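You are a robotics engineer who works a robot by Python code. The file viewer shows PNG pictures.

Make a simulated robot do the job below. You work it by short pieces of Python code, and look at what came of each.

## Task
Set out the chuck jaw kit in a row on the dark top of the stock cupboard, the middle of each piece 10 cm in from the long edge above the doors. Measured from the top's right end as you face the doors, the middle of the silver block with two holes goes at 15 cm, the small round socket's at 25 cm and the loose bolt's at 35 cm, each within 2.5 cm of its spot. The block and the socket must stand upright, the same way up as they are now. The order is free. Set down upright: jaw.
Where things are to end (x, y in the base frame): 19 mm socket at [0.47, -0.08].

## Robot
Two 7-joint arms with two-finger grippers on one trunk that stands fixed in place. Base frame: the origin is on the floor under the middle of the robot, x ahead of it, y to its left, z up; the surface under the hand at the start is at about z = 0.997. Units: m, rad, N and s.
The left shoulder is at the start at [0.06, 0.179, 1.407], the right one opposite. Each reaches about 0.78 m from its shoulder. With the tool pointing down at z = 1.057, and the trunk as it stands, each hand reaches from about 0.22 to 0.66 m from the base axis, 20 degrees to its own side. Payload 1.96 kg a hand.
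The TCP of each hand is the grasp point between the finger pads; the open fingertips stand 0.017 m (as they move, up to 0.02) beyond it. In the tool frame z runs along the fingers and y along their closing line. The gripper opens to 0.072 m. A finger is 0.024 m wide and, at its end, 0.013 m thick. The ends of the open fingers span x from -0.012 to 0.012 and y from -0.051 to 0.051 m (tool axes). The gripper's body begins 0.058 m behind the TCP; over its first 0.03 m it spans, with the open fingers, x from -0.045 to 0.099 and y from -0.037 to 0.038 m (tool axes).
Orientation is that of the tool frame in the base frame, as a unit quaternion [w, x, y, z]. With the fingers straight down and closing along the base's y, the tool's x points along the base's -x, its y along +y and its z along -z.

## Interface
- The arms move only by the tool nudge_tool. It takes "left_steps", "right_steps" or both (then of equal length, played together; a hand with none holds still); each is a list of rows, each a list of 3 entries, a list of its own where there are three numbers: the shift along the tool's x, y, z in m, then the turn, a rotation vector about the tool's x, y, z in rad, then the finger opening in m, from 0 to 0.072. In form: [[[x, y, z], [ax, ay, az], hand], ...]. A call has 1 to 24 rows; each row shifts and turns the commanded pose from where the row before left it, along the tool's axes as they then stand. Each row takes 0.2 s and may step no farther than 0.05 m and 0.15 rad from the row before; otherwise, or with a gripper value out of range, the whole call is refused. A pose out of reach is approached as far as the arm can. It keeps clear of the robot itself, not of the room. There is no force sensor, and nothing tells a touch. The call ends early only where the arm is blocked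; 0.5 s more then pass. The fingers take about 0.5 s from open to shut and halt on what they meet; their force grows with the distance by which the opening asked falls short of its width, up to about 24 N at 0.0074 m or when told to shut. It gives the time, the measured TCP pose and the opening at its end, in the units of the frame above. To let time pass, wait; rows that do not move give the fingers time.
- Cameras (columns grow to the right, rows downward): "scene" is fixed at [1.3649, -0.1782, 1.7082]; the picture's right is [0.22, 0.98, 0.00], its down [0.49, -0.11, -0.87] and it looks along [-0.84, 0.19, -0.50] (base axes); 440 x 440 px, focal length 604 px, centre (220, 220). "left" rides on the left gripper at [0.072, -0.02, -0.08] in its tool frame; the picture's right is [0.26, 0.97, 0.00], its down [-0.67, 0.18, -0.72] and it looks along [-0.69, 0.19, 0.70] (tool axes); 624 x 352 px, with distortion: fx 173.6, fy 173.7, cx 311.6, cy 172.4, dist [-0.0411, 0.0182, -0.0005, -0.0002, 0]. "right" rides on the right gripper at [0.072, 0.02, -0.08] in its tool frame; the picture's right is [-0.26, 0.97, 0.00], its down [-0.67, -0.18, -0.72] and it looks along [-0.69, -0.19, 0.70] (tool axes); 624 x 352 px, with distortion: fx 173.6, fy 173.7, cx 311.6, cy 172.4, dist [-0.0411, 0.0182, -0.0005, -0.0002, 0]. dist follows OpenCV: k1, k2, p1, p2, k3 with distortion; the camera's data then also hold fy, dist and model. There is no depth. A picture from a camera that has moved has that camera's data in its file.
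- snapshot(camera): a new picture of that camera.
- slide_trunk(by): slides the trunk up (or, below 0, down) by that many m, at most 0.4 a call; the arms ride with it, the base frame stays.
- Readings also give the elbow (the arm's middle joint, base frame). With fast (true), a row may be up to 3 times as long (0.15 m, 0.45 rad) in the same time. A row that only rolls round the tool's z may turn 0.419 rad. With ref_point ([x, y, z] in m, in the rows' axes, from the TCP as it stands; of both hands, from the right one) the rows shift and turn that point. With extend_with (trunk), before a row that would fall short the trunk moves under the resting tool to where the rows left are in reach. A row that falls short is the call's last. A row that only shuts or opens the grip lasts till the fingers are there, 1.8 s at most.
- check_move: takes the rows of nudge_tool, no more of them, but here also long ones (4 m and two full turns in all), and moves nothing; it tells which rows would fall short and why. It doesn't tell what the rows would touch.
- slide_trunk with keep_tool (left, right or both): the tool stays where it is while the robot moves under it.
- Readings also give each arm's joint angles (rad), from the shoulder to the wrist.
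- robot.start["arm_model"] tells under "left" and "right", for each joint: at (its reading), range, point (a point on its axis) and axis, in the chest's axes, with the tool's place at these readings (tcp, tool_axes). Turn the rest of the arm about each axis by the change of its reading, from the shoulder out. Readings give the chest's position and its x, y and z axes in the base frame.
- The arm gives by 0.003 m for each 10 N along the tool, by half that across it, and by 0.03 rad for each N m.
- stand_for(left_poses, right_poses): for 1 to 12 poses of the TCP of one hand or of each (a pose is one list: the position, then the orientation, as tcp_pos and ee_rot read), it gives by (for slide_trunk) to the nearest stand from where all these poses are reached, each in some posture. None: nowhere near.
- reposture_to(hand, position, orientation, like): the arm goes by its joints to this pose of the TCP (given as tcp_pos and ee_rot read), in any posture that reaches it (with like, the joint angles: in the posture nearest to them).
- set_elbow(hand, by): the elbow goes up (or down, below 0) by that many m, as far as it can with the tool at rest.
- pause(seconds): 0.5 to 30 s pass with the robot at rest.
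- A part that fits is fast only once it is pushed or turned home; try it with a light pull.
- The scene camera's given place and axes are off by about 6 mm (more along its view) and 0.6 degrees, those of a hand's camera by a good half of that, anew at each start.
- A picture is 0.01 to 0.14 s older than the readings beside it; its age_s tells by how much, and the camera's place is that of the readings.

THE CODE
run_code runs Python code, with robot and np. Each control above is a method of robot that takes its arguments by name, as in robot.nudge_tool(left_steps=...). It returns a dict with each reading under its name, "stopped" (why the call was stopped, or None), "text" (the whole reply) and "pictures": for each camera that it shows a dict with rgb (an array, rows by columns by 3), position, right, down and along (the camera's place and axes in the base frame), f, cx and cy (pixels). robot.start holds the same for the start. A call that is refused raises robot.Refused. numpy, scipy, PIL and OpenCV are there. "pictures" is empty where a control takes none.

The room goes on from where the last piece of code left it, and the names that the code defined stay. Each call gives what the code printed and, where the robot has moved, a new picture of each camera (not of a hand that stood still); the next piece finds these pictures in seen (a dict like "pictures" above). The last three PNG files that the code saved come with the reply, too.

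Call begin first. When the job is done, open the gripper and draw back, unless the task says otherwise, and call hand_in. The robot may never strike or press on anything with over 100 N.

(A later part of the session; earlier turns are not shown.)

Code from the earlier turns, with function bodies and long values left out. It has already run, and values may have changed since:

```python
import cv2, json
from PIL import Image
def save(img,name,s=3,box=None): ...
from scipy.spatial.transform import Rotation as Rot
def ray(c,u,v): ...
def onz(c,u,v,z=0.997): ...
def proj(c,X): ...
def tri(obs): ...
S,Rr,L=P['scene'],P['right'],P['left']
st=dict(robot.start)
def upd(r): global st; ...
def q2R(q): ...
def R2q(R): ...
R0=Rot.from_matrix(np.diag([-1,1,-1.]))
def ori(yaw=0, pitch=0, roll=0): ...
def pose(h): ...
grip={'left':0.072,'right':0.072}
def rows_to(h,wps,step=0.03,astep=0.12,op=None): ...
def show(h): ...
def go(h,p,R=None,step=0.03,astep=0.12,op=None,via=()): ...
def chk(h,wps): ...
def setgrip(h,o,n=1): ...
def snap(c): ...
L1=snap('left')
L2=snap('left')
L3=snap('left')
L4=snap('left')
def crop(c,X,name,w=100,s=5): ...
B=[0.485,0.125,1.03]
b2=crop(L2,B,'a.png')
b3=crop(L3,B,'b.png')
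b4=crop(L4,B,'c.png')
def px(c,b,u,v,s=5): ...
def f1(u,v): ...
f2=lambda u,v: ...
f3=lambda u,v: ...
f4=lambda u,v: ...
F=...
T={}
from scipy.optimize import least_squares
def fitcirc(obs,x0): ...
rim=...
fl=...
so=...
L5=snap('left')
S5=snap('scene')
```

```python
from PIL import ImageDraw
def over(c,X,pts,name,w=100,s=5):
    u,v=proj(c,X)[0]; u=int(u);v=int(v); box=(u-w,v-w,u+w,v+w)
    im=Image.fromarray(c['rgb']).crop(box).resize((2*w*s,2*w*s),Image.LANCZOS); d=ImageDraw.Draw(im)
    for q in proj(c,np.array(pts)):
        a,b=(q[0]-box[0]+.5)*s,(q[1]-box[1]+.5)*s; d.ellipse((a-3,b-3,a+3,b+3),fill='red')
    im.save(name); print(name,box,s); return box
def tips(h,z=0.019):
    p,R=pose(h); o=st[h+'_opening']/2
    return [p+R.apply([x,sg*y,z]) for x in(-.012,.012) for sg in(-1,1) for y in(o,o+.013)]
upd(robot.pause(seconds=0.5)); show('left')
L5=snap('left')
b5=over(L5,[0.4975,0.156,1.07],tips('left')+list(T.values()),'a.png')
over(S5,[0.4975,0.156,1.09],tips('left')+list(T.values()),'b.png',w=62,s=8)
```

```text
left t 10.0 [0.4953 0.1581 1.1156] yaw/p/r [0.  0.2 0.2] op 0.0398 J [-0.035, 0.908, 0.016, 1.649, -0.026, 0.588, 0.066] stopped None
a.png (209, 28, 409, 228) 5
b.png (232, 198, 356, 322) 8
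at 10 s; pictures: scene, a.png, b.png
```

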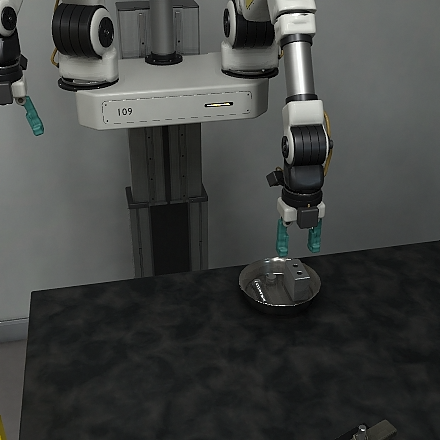

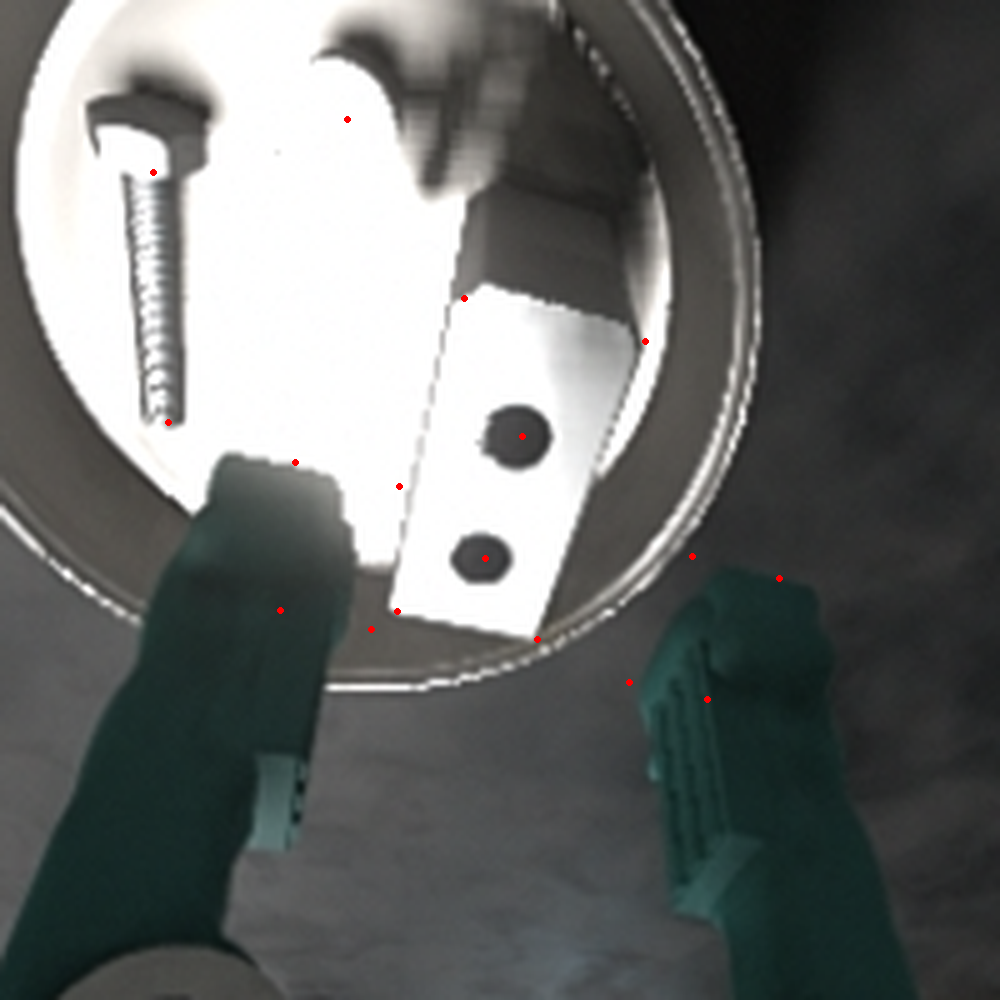

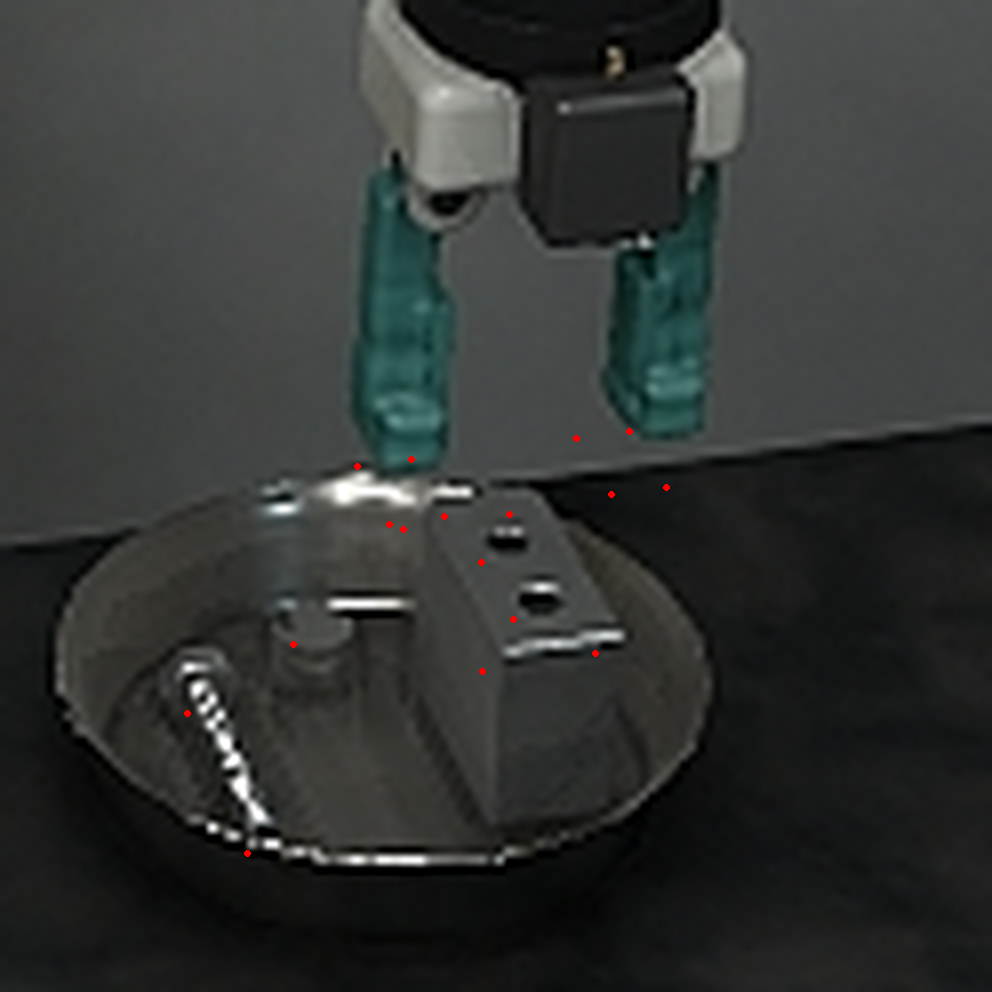

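```python
views=[]
def rec(h='left'):
    upd(robot.pause(seconds=0.5)); c=snap(h); p,R=pose(h); views.append((c,p,R)); return c
views.append((L5,*pose('left')))
plan=[([0.50,0.156,1.14],ori(0,0)),([0.50,0.17,1.13],ori(60,0)),([0.50,0.14,1.13],ori(-60,0)),([0.56,0.156,1.14],ori(0,-30)),([0.46,0.156,1.13],ori(0,18)),([0.50,0.13,1.14],ori(0,0,25)),([0.50,0.19,1.14],ori(0,0,-25))]
chk('left',plan)
for p,R in plan:
    r=go('left',p,R)
    if r['stopped']: break
    rec()
ims=[]
for c,p,R in views:
    u,v=proj(c,(T['h1']+T['h2'])/2)[0].astype(int)
    ims.append(np.array(Image.fromarray(c['rgb']).crop((u-40,v-40,u+40,v+40)).resize((320,320),Image.LANCZOS)))
while len(ims)<8: ims.append(ims[0]*0)
Image.fromarray(np.vstack([np.hstack(ims[:4]),np.hstack(ims[4:8])])).save('a.png')
```

```text
every row is in reach
left t 10.6 [0.5005 0.1554 1.1398] yaw/p/r [-0.  -0.2  0.2] op 0.0398 J [-0.037, 0.846, 0.017, 1.66, -0.024, 0.63, 0.068] stopped None
left t 13.2 [0.5015 0.1691 1.1312] yaw/p/r [60.3  0.3  0. ] op 0.0398 J [-0.182, 0.885, -0.206, 1.648, 0.276, 0.637, 0.88] stopped None
left t 17.7 [0.4998 0.1413 1.128 ] yaw/p/r [-60.   -0.2   0.1] op 0.0398 J [0.108, 0.894, 0.244, 1.651, -0.321, 0.632, -0.742] stopped None
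left t 20.5 [0.5594 0.1557 1.1412] yaw/p/r [ -0.1 -30.3  -0.2] op 0.0398 J [-0.082, 0.836, -0.033, 1.81, 0.096, -0.033, -0.031] stopped None
left t 24.8 [0.4605 0.1554 1.1303] yaw/p/r [-0.3 18.1 -0.2] op 0.0398 J [0.611, 1.25, 0.939, 1.546, 2.19, -1.234, -2.536] stopped None
left t 27.3 [0.5003 0.1305 1.1388] yaw/p/r [  0.2   0.  -24.6] op 0.0398 J [0.86, 1.365, 1.108, 1.641, 2.203, -0.869, -2.697] stopped None
left t 29.9 [0.5009 0.1884 1.1379] yaw/p/r [-0.1 -0.1 24.6] op 0.0398 J [0.408, 1.086, 0.74, 1.623, 1.854, -1.148, -2.204] stopped None
at 30 s; pictures: scene, left, a.png
```

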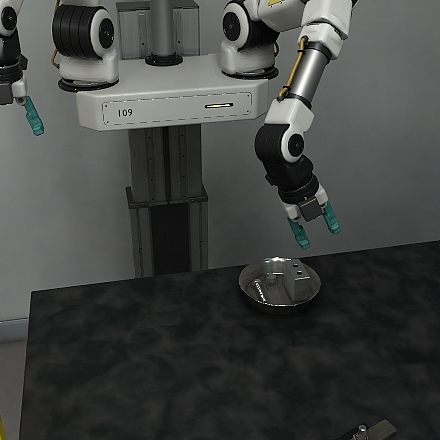

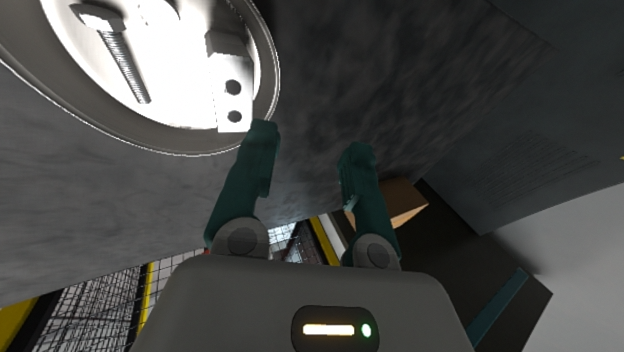

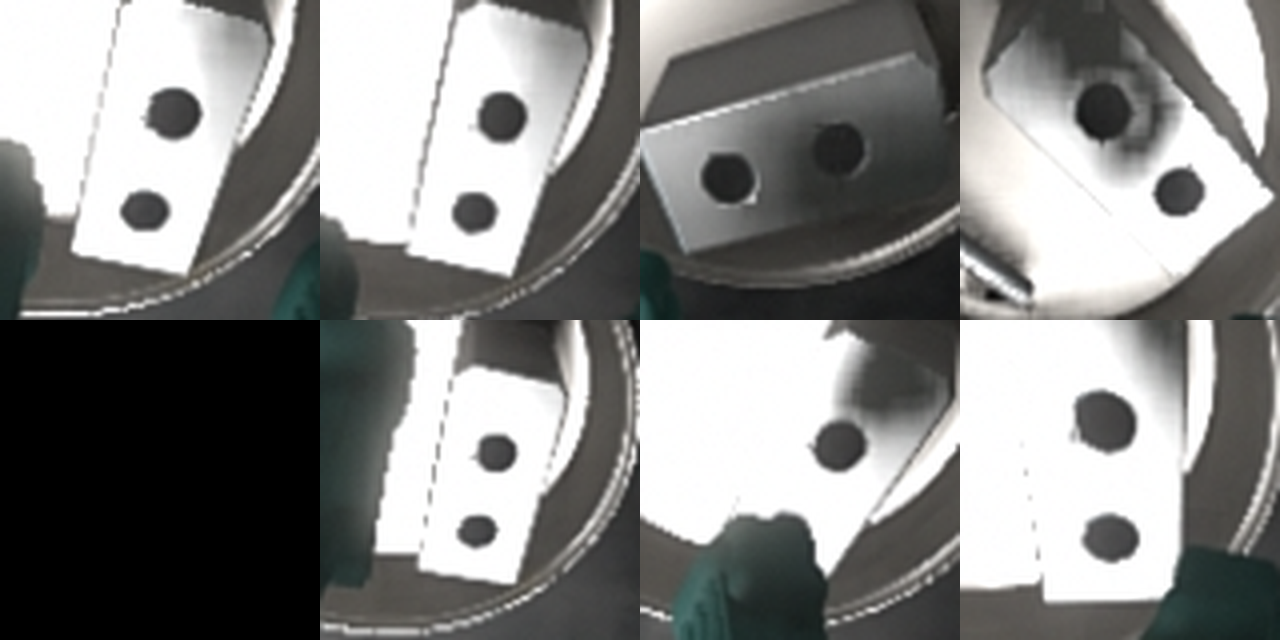

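```python
obs=[]
man={0:[(174,113),(145,211)],1:[(502-320,117),(474-320,213)],2:[(839-640,149),(728-640,178)],3:[(1102-960,110),(1179-960,192)],5:[(496-320,453-320),(477-320,531-320)],6:[(840-640,445-320),None],7:[(1106-960,421-320),(1111-960,538-320)]}
for i,m in man.items():
    c,p,R=views[i]; u,v=proj(c,(T['h1']+T['h2'])/2)[0].astype(int)
    for j,q in enumerate(m):
        if q: obs.append((c,j,u-40+q[0]/4-.5,v-40+q[1]/4-.5))
for j,k in enumerate(['h1','h2']):
    for c,u,v in F[k]: obs.append((c,j,u,v))
def adj(c,x):
    M=np.c_[c['right'],c['down'],c['along']]
    c2=dict(c); c2['position']=np.array(c['position'])+M@x[:3]; M2=M@Rot.from_rotvec(x[3:6]).as_matrix()
    c2['right'],c2['down'],c2['along']=M2.T; return c2
def res(x):
    e=[]
    for c,j,u,v in obs: e+=list((proj(adj(c,x),x[6+3*j:9+3*j])[0]-[u,v])/0.5)
    return np.r_[e,x[:3]/0.003,x[3:6]/0.006]
s=least_squares(res,np.r_[np.zeros(6),T['h1'],T['h2']])
XL=s.x[:6]; print(s.x, np.sqrt(np.diag(np.linalg.inv(s.jac.T@s.jac)))); print(np.round(s.fun*0.5,1))
c,p,R=views[0]; print('cam in tool',R.inv().apply(adj(c,XL)['position']-p),R.inv().apply(c['position']-p))
for k,o in F.items():
    T[k],e=tri([(adj(c,XL),u,v) for c,u,v in o]); print(k,T[k],e)
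A=lambda o:[(adj(c,XL),u,v) for c,u,v in o]
print('rim',fitcirc(A(rim),[.48,.13,1.04,.075]))
print('floor',fitcirc(A(fl),[.48,.13,1.0,.06]))
print('sock',fitcirc(A(so),[.456,.12,1.02,.012]))
```

```text
[ 0.0013 -0.0029  0.0073 -0.0073  0.0003 -0.004   0.4907  0.1577  1.0612
  0.5145  0.1577  1.0615] [0.0007 0.0007 0.0004 0.0038 0.004  0.0025 0.0003 0.0002 0.0007 0.0003
 0.0003 0.0008]
[ 0.8  0.5  0.7  0.5 -0.5 -0.5 -0.4 -0.6  0.3 -0.7  0.  -0.6 -0.4 -0.3
 -0.6 -0.4 -0.7  0.3 -0.7  0.3  0.3  0.5  0.5 -0.   0.6 -0.2  0.5 -0.4
 -0.5  0.7  0.3  0.6 -0.6 -0.4  0.5 -0.6 -0.5  0.7  0.6  0.9 -0.5 -0.
  0.2 -0.5  1.2 -0.6  0.  -0.3]
cam in tool [ 0.0682 -0.0186 -0.0715] [ 0.0709 -0.0207 -0.0787]
h1 [0.4906 0.1578 1.0611] [array([ 0.6, -0.6]), array([-0.4,  0.6]), array([0.4, 0.4]), array([-0.5, -0.6])]
h2 [0.5141 0.1576 1.0615] [array([ 0.5, -0.8]), array([-0.5,  0.6]), array([0.5, 0.6]), array([-0.4, -0.4])]
far_r [0.5304 0.1449 1.0607] [array([ 0.3, -0.4]), array([-0.1,  0.3]), array([-0.3,  0.2])]
far_l [0.5299 0.1718 1.0609] [array([ 0.2, -0.6]), array([-0.3,  0.7]), array([0.4, 0. ]), array([-0.3, -0.2])]
near_l [0.4719 0.1711 1.0601] [array([-0.2,  0.8]), array([-0. , -2.1]), array([-0.2,  1.5])]
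near_r [0.473  0.1443 1.0606] [array([0.1, 0.2]), array([0.4, 0.7]), array([-0.2, -1.2])]
sock [0.464  0.1216 1.0244] [array([ 1. , -0.3]), array([-0.1, -1.3]), array([-0.5,  1. ])]
tip [0.529  0.092  1.0169] [array([ 0.9, -0.5]), array([-0.4,  0.3]), array([-0.1,  0.1]), array([-0.6,  0.2])]
neck [0.4807 0.0909 1.0214] [array([ 0. , -0.7]), array([-0.7, -0. ]), array([0.6, 1.2])]
rim (array([0.5003, 0.1267, 1.0381, 0.075 ]), np.float64(0.0008795200063237899))
floor (array([0.4999, 0.127 , 1.0098, 0.063 ]), np.float64(0.0007243260773136211))
sock (array([0.4646, 0.1217, 1.0253, 0.0091]), np.float64(0.0005299859807642447))
at 30 s; pictures: none, as the robot has not moved
```

```python
r=go('left',[0.500,0.158,1.12],R0); print(st['left_elbow'])
chk('left',[([0.5,0.158,1.05],R0),([0.5,0.158,1.13],R0),([0.47,-0.18,1.13],R0),([0.47,-0.18,1.03],R0),([0.47,-0.18,1.13],R0)])
def ortho(c,x0,x1,y0,y1,z,res=0.001):
    xs=np.arange(x1,x0,-res);ys=np.arange(y1,y0,-res)
    G=np.array(np.meshgrid(xs,ys,indexing='ij')).reshape(2,-1).T
    q=proj(c,np.c_[G,np.full(len(G),z)]).reshape(len(xs),len(ys),2).astype(np.float32)
    return cv2.remap(np.asarray(c['rgb']),q[...,0],q[...,1],cv2.INTER_CUBIC)
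def hp(im):
    g=im.astype(np.float32).mean(2); return cv2.GaussianBlur(g,(0,0),1.5)-cv2.GaussianBlur(g,(0,0),7)
for a,b in [(L2,L3),(L1,L3),(L2,L4)]:
    sc=[]
    zs=np.arange(0.985,1.015,0.001)
    for z in zs:
        i1=hp(ortho(adj(a,XL),0.45,0.52,0.25,0.33,z));i2=hp(ortho(adj(b,XL),0.45,0.52,0.25,0.33,z))
        sc.append(np.corrcoef(i1.ravel(),i2.ravel())[0,1])
    print(zs[np.argmax(sc)],max(sc))
L6=adj(snap('left'),XL)
over(L6,[0.4975,0.156,1.07],tips('left')+list(T.values()),'a.png')
```

```text
left t 31.6 [0.5004 0.16   1.1191] yaw/p/r [-0.1  0.2  0.1] op 0.0398 J [0.627, 1.19, 0.901, 1.637, 2.0, -0.932, -2.412] stopped None
[0.2864, 0.3073, 1.4825]
every row is in reach
1.0 0.74684145454657
1.005 0.9315331617492247
0.994 0.8120818571051441
a.png (208, 19, 408, 219) 5
at 32 s; pictures: scene, left, a.png
```

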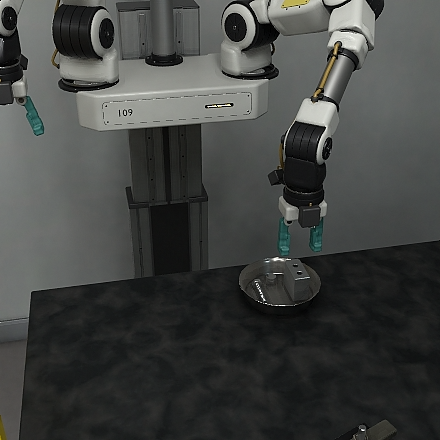

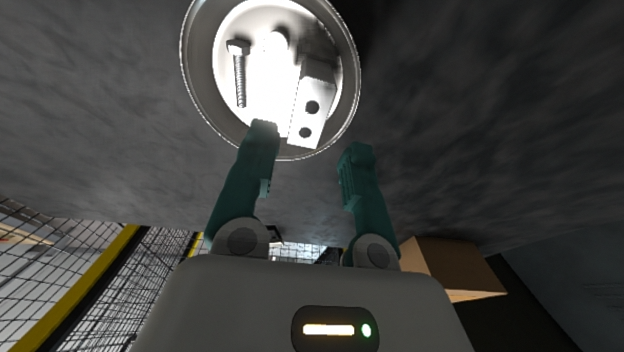

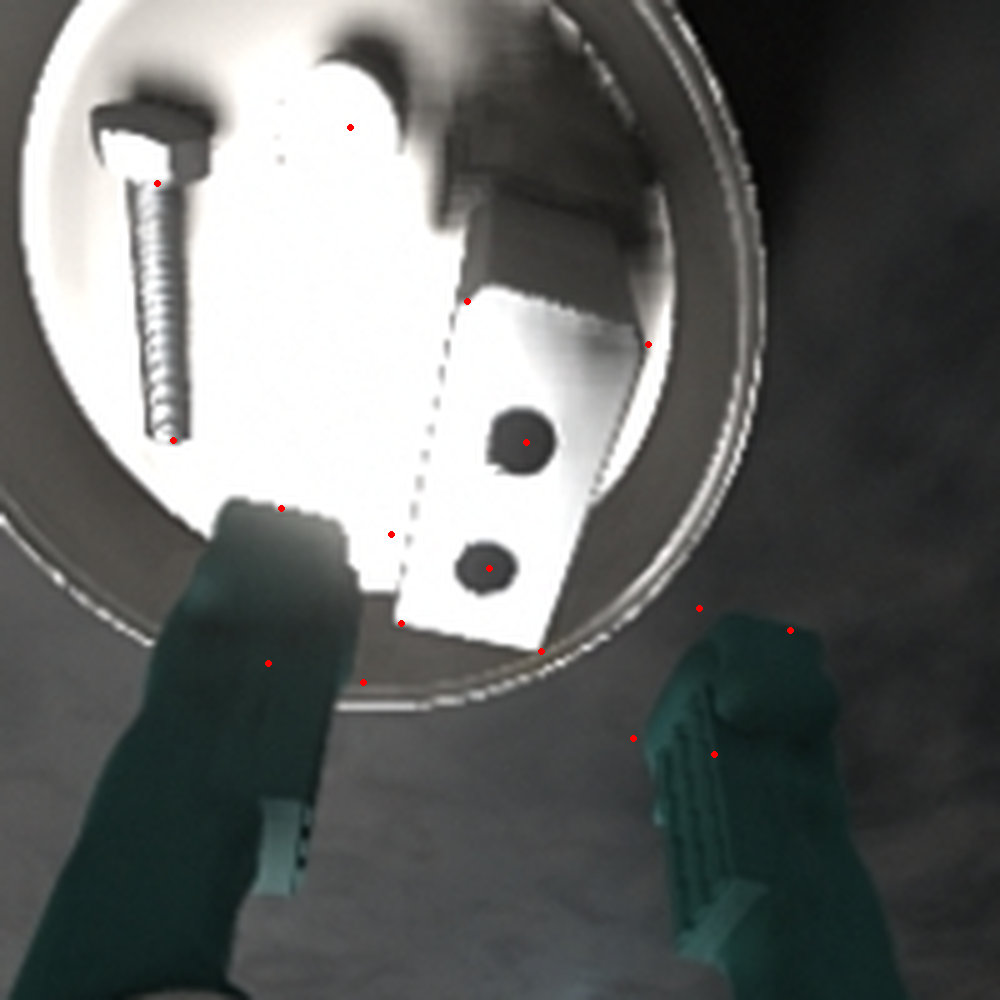

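```python
r=go('left',[0.500,0.158,1.082],R0,op=0.035,step=0.012)
upd(robot.pause(seconds=0.5)); show('left')
def look(X,pts=(),w=80,s=6,right=False):
    global Lc,Sc
    Lc=adj(snap('left'),XL); Sc=snap('scene')
    b=over(Lc,X,[pose('left')[0]]+list(pts),'a.png',w=w,s=s)
    crop(Sc,X,'b.png',w=60,s=8)
    return b
look([0.5,0.158,1.06],list(T.values()))
```

```text
left t 33.3 [0.4994 0.158  1.0824] yaw/p/r [0.3 0.  0. ] op 0.035 J [0.59, 1.271, 0.845, 1.593, 1.943, -0.873, -2.381] stopped None
left t 33.8 [0.4993 0.158  1.0824] yaw/p/r [0.3 0.  0. ] op 0.035 J [0.59, 1.271, 0.845, 1.593, 1.943, -0.873, -2.381] stopped None
a.png (229, 66, 389, 226) 6
b.png (234, 215, 354, 335) 8
at 34 s; pictures: scene, left, a.png, b.png
```

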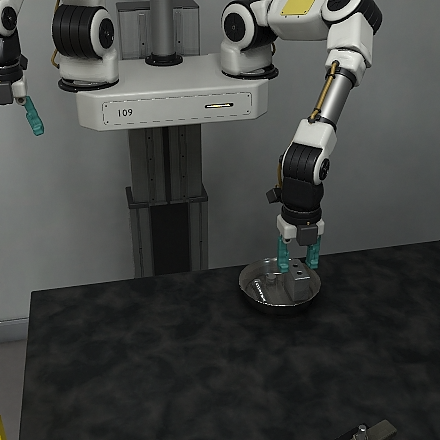

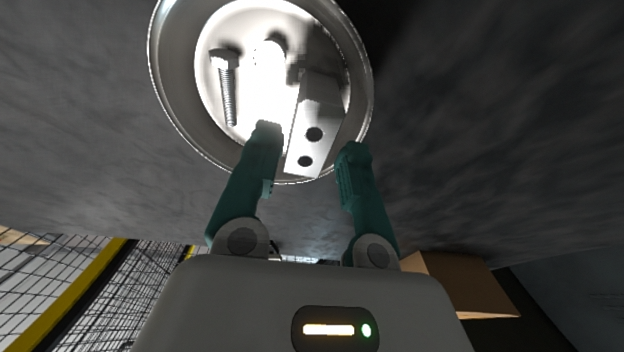

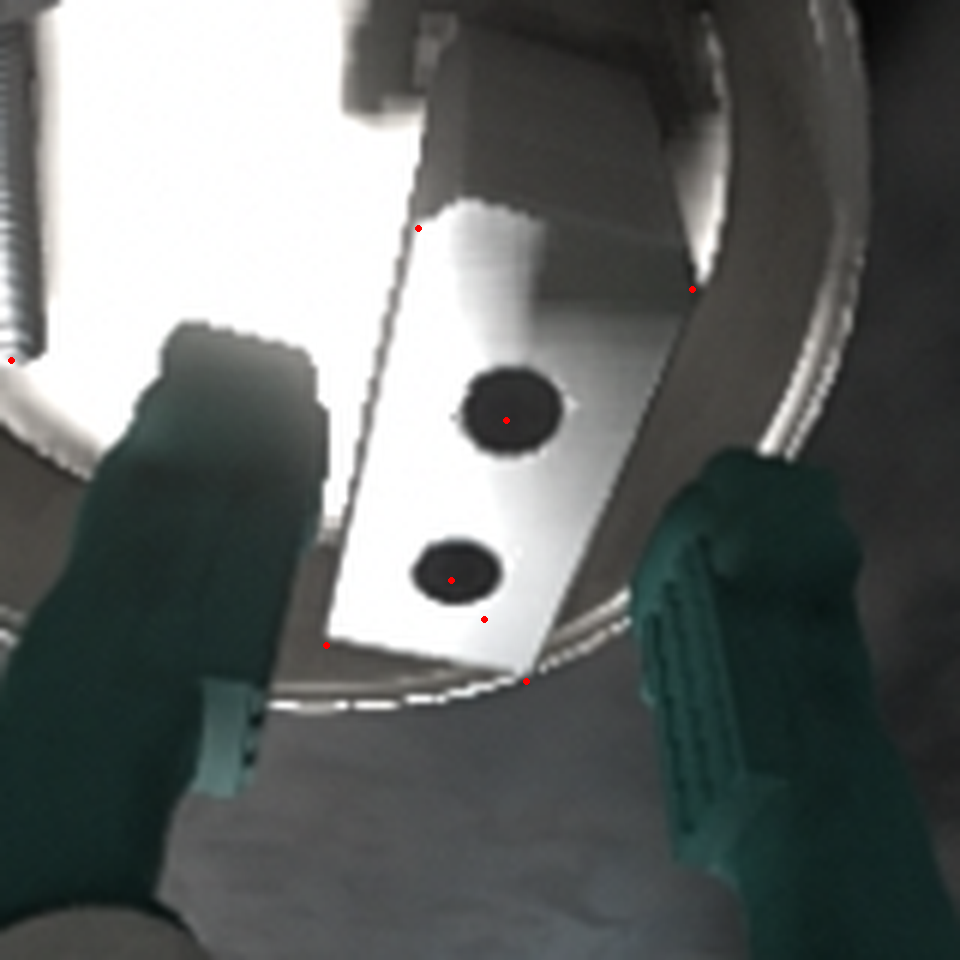

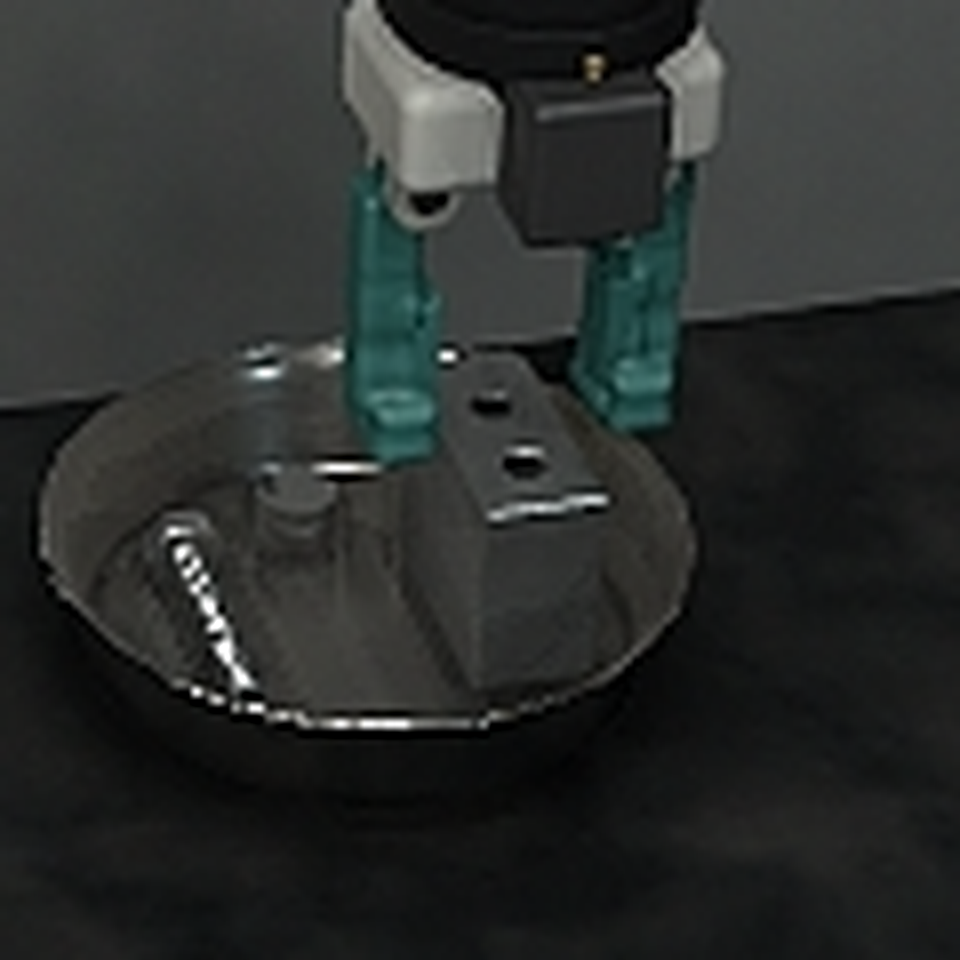

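```python
r=go('left',[0.500,0.1578,1.050],R0,step=0.008)
r=setgrip('left',0.0)
upd(robot.pause(seconds=0.5)); show('left')
pg=pose('left')[0]
look([0.5,0.158,1.05],list(T.values()))
Lg=Lc
```

```text
left t 35.2 [0.5017 0.1582 1.05  ] yaw/p/r [-0.1  0.2 -0. ] op 0.035 J [0.545, 1.356, 0.787, 1.52, 1.915, -0.826, -2.391] stopped None
left t 36.0 [0.5018 0.1582 1.0501] yaw/p/r [-0.1  0.2  0.1] op 0.0289 J [0.543, 1.354, 0.787, 1.518, 1.915, -0.827, -2.391] stopped None
left t 36.5 [0.5018 0.1582 1.0501] yaw/p/r [-0.1  0.2  0.1] op 0.0289 J [0.543, 1.354, 0.787, 1.518, 1.915, -0.827, -2.391] stopped None
a.png (230, 85, 390, 245) 6
b.png (234, 219, 354, 339) 8
at 37 s; pictures: scene, left, a.png, b.png
```

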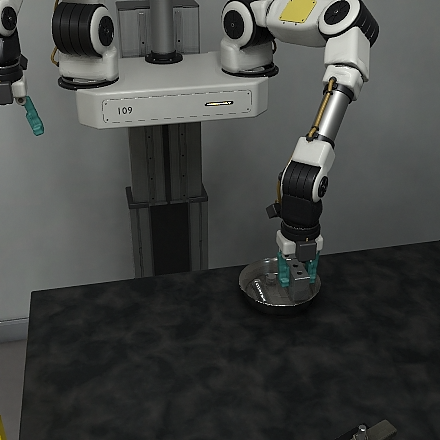

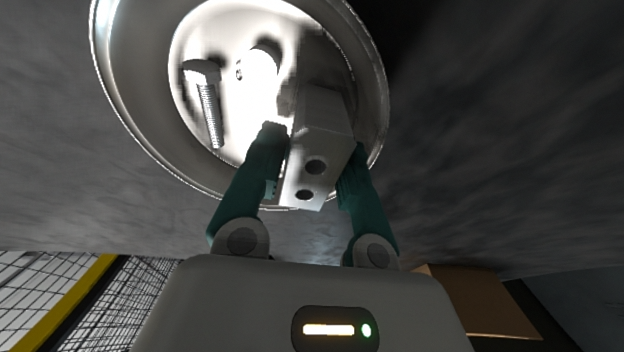

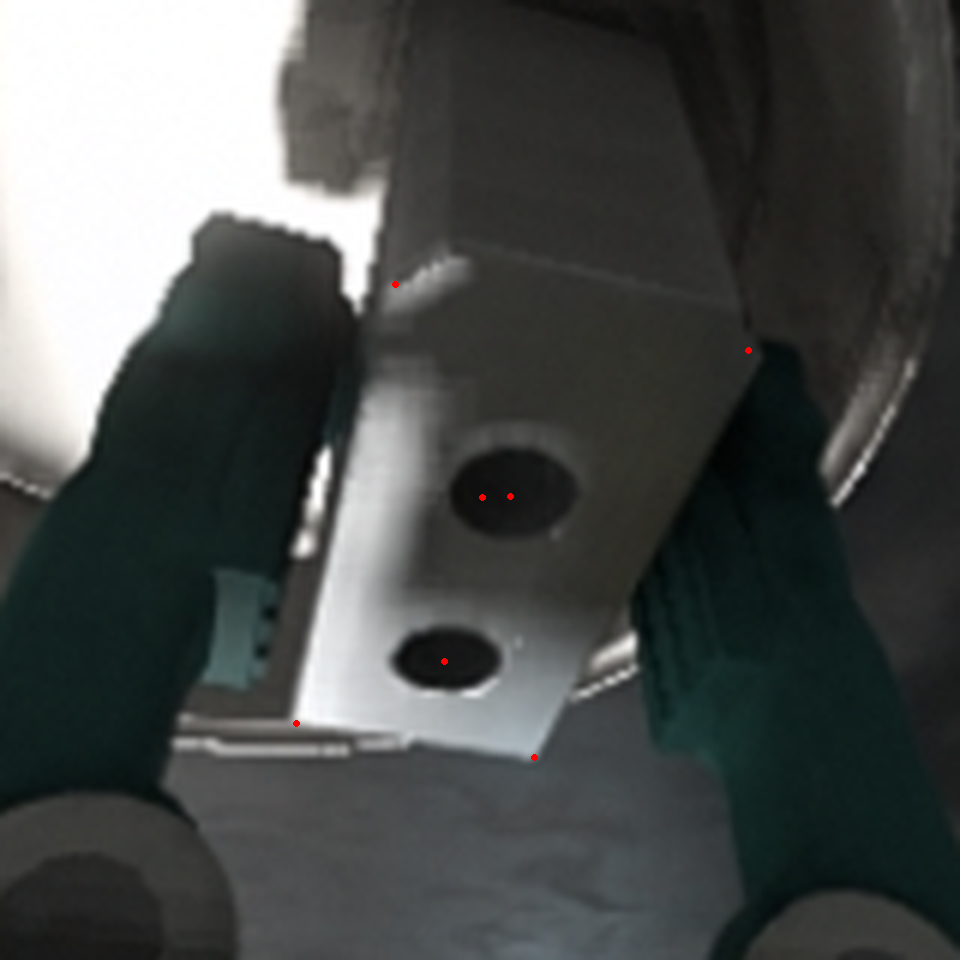

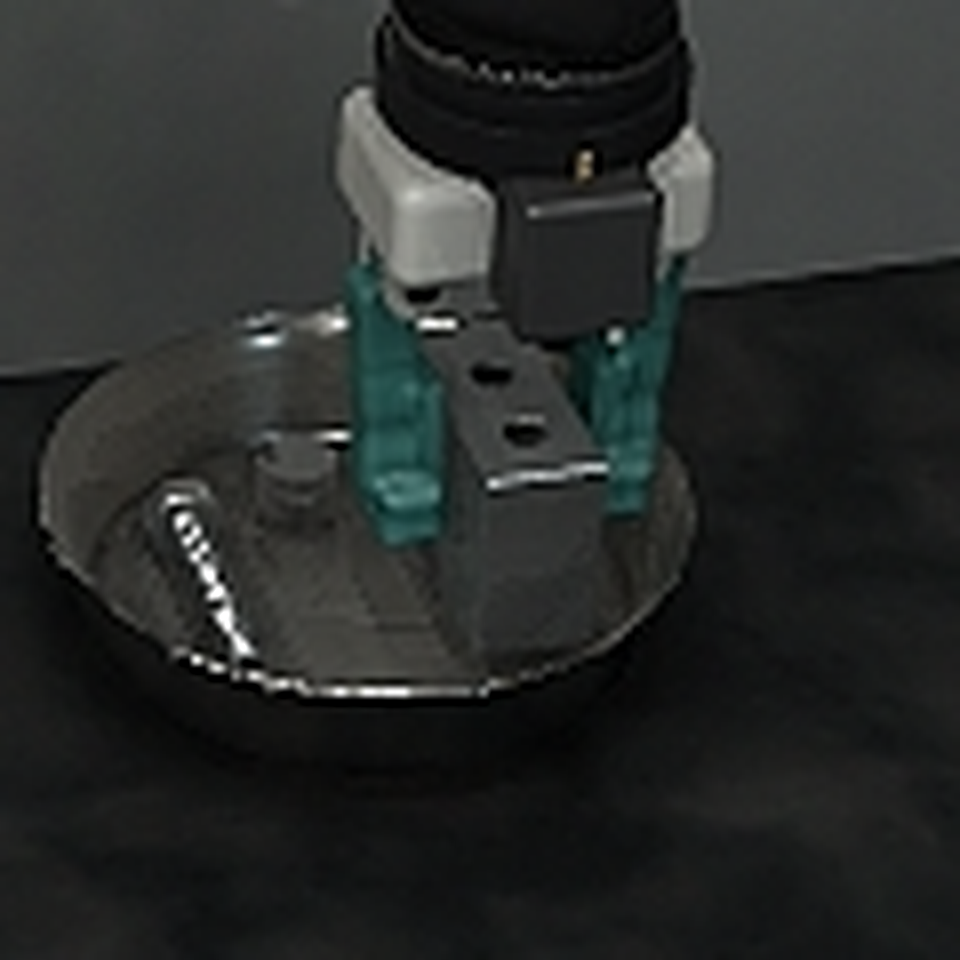

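```python
def rel(h,d,n=1,o=None):
    p,R=pose(h); o=grip[h] if o is None else o; grip[h]=o
    r=upd(robot.nudge_tool(**{h+'_steps':[[R.inv().apply(np.array(d)/n).tolist(),[0,0,0],o]]*n})); show(h); return r
rel('left',[0,0,0.012],4)
look([0.5,0.158,1.05],list(T.values()))
```

```text
left t 37.6 [0.5002 0.1585 1.0632] yaw/p/r [-0.1  0.2 -0. ] op 0.0289 J [0.56, 1.323, 0.803, 1.552, 1.925, -0.84, -2.389] stopped None
a.png (231, 71, 391, 231) 6
b.png (234, 219, 354, 339) 8
at 38 s; pictures: scene, left, a.png, b.png
```

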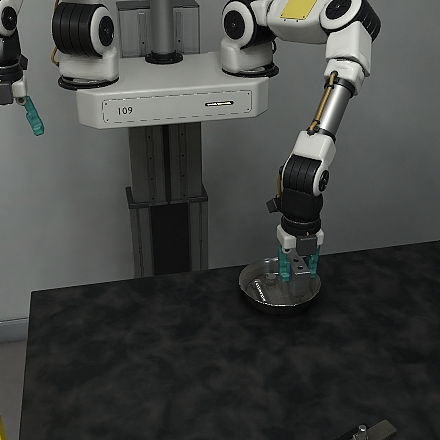

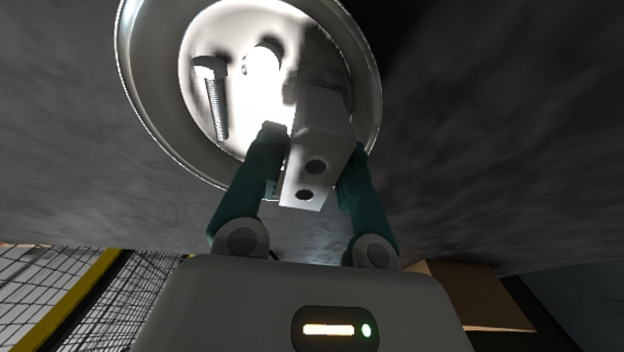

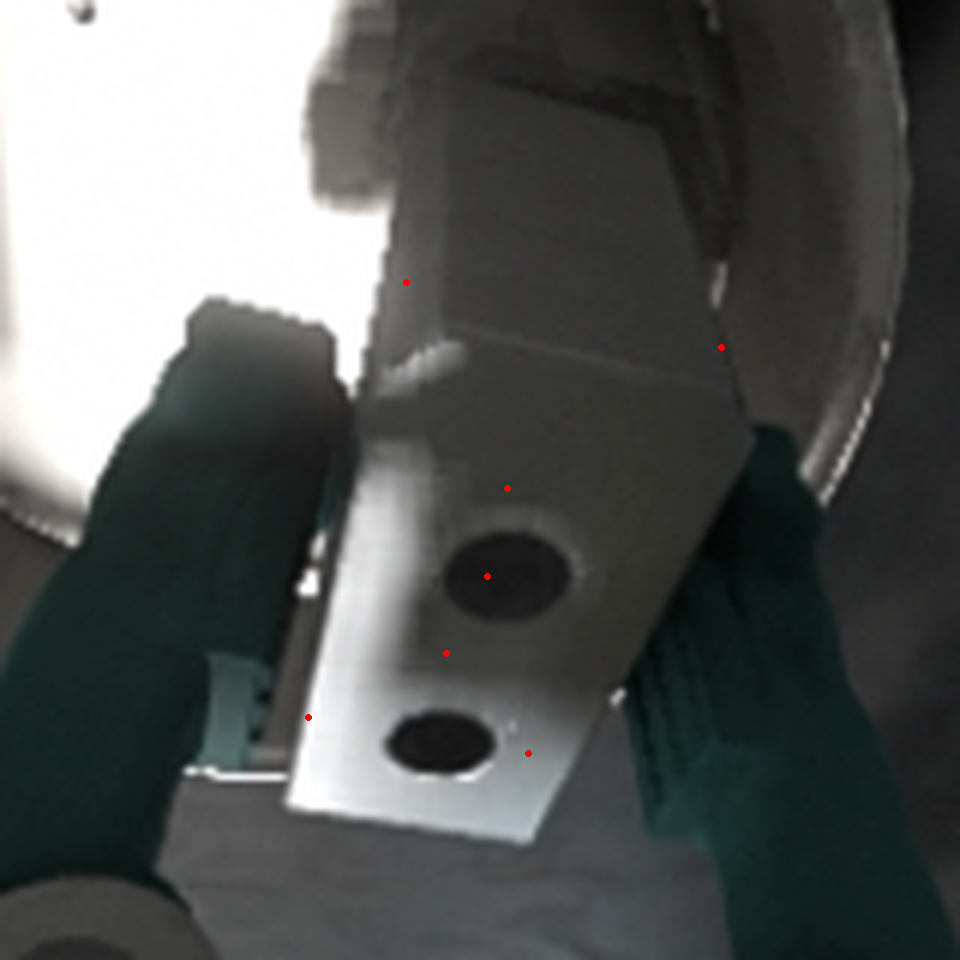

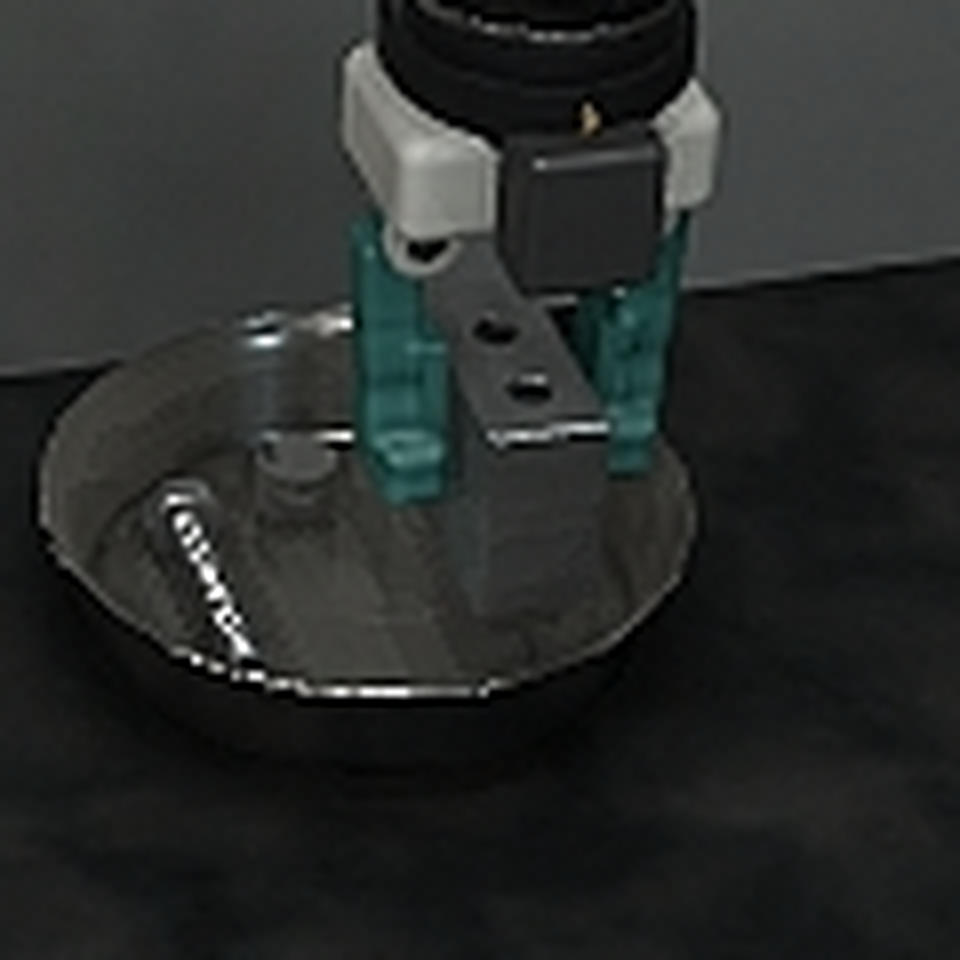

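```python
r=go('left',[0.500,0.158,1.11],R0,step=0.015)
r=go('left',[0.471,-0.18,1.10],R0,step=0.022)
r=go('left',[0.471,-0.18,1.055],R0,step=0.012)
upd(robot.pause(seconds=0.5)); show('left')
look([0.47,-0.18,1.04],[[0.47,-0.18,0.997]],w=100,s=5)
Rc=snap('right'); save(Rc['rgb'],'c.png',2.5)
```

```text
left t 38.9 [0.5013 0.1556 1.1083] yaw/p/r [-0.1 -0.3  0. ] op 0.0289 J [0.609, 1.218, 0.874, 1.634, 1.969, -0.89, -2.388] stopped None
left t 42.6 [ 0.4693 -0.1795  1.1014] yaw/p/r [-0.  -0.2  0.1] op 0.0 J [-0.309, 1.496, 0.958, 0.929, 2.023, -1.141, -2.028] stopped None
left t 44.0 [ 0.4721 -0.1796  1.0549] yaw/p/r [-0.1  0.3  0.2] op 0.0 J [-0.38, 1.634, 0.951, 0.744, 2.014, -1.124, -2.103] stopped None
left t 44.5 [ 0.4721 -0.1797  1.055 ] yaw/p/r [-0.1  0.3  0.2] op 0.0 J [-0.379, 1.634, 0.951, 0.745, 2.014, -1.122, -2.103] stopped None
a.png (211, 49, 411, 249) 5
b.png (50, 238, 170, 358) 8
at 44 s; pictures: scene, left, a.png, b.png, c.png
```

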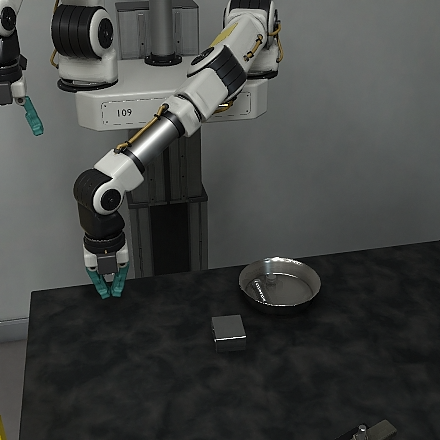

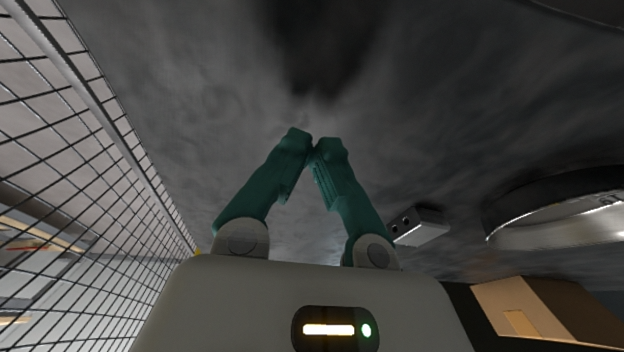

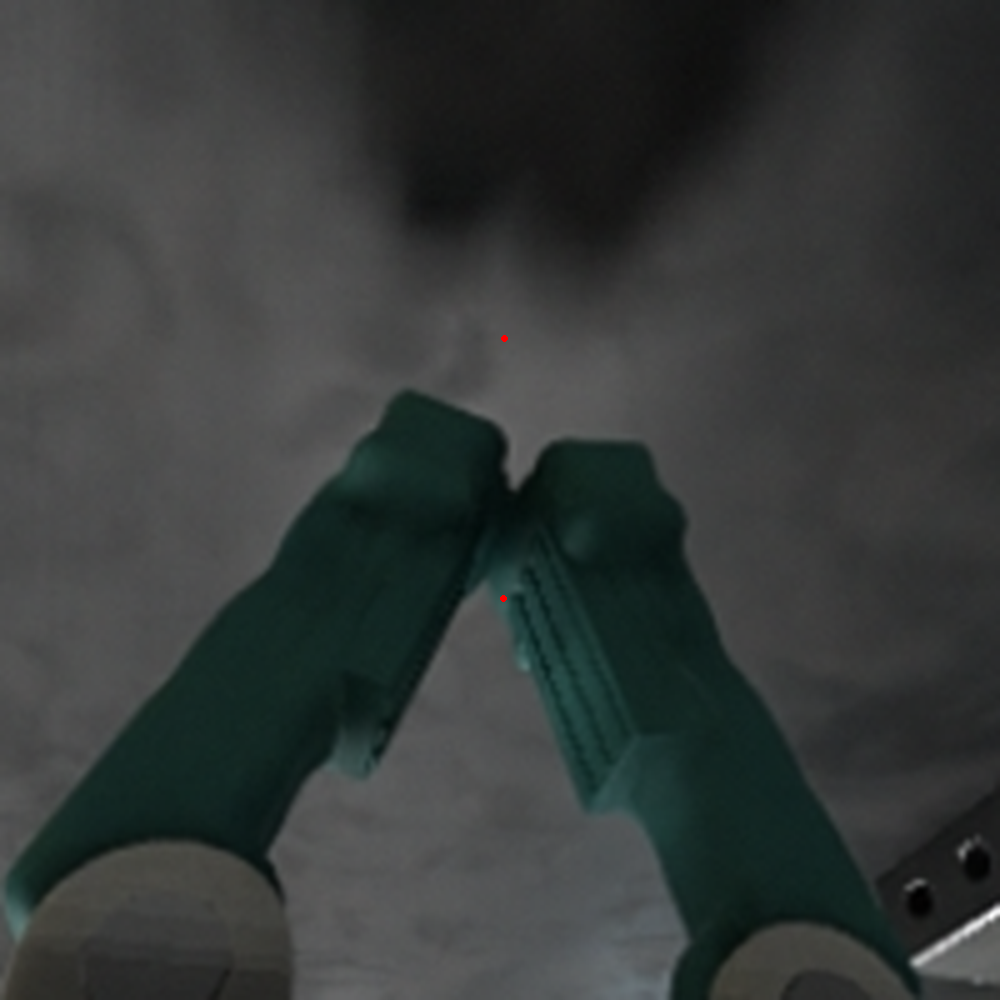

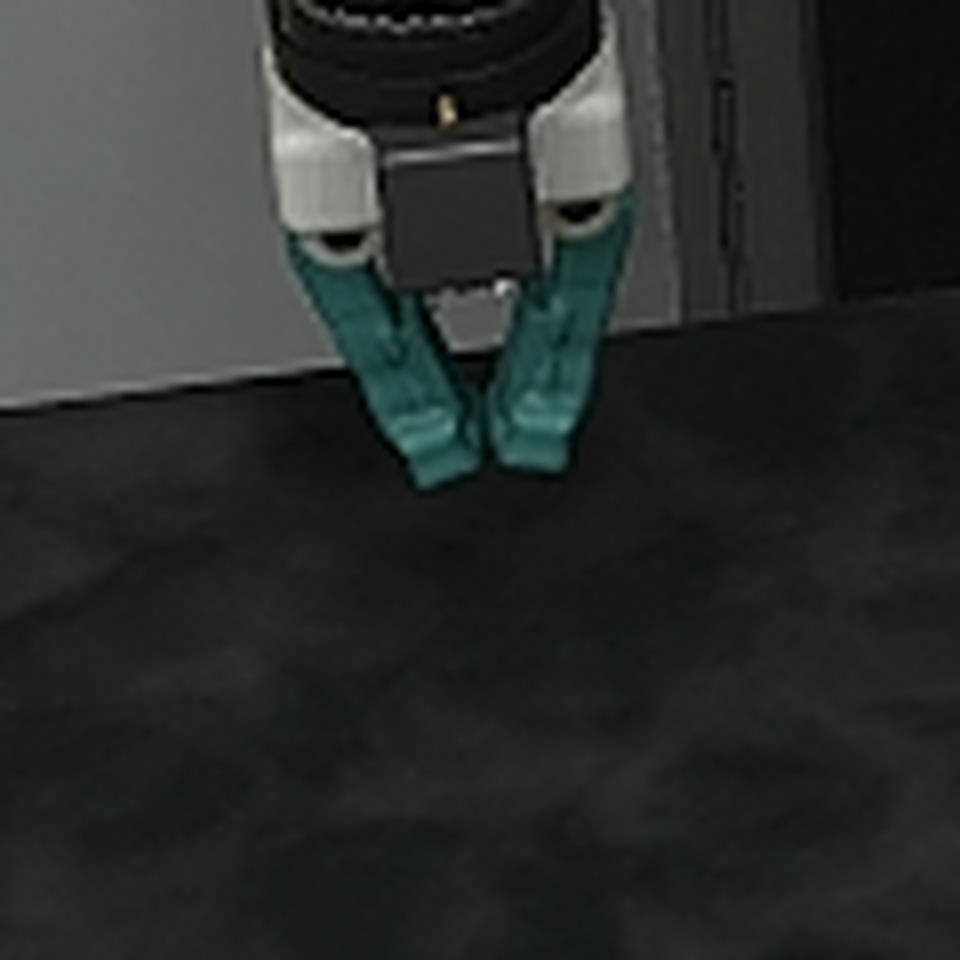

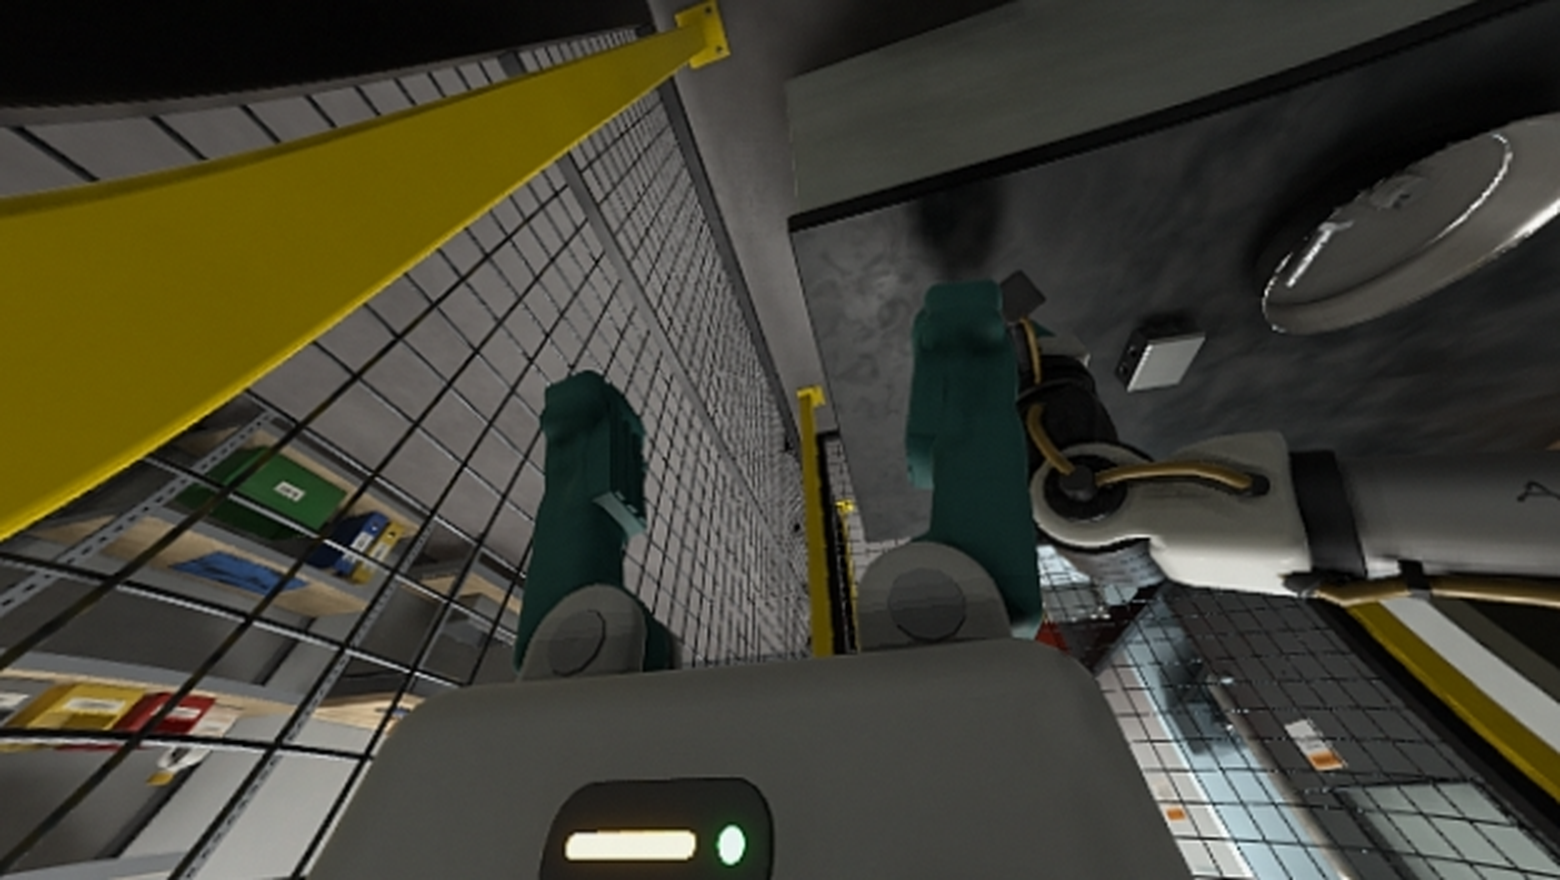

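```python
print(onz(Sc,229,327,1.025))
r=go('left',[0.50,-0.10,1.14],R0,op=0.072,via=[([0.471,-0.18,1.11],R0)])
upd(robot.pause(seconds=0.5)); M1=adj(snap('left'),XL)
r=go('left',[0.58,0.0,1.13],R0)
upd(robot.pause(seconds=0.5)); M2=adj(snap('left'),XL)
Sc=snap('scene')
X=[0.58,0.0,1.02]
m1=crop(M1,X,'a.png',w=50,s=10); m2=crop(M2,X,'b.png',w=50,s=10)
a=Image.fromarray(S['rgb']).crop((200,245,330,365)).resize((780,720),Image.LANCZOS);b=Image.fromarray(Sc['rgb']).crop((200,245,330,365)).resize((780,720),Image.LANCZOS)
Image.fromarray(np.hstack([a,b])).save('c.png')
```

```text
[0.576  0.0147 1.025 ]
left t 46.3 [ 0.4978 -0.0987  1.1382] yaw/p/r [ 0.2 -0.2 -0.3] op 0.0717 J [-0.042, 1.339, 0.963, 1.194, 2.051, -1.117, -2.086] stopped None
left t 48.2 [0.5792 0.0015 1.1307] yaw/p/r [ 0.1  0.1 -0.3] op 0.0717 J [0.086, 1.442, 0.974, 0.93, 2.063, -1.189, -2.431] stopped None
a.png (311, 112, 411, 212) 10
b.png (260, 43, 360, 143) 10
at 49 s; pictures: scene, left, a.png, b.png, c.png
```

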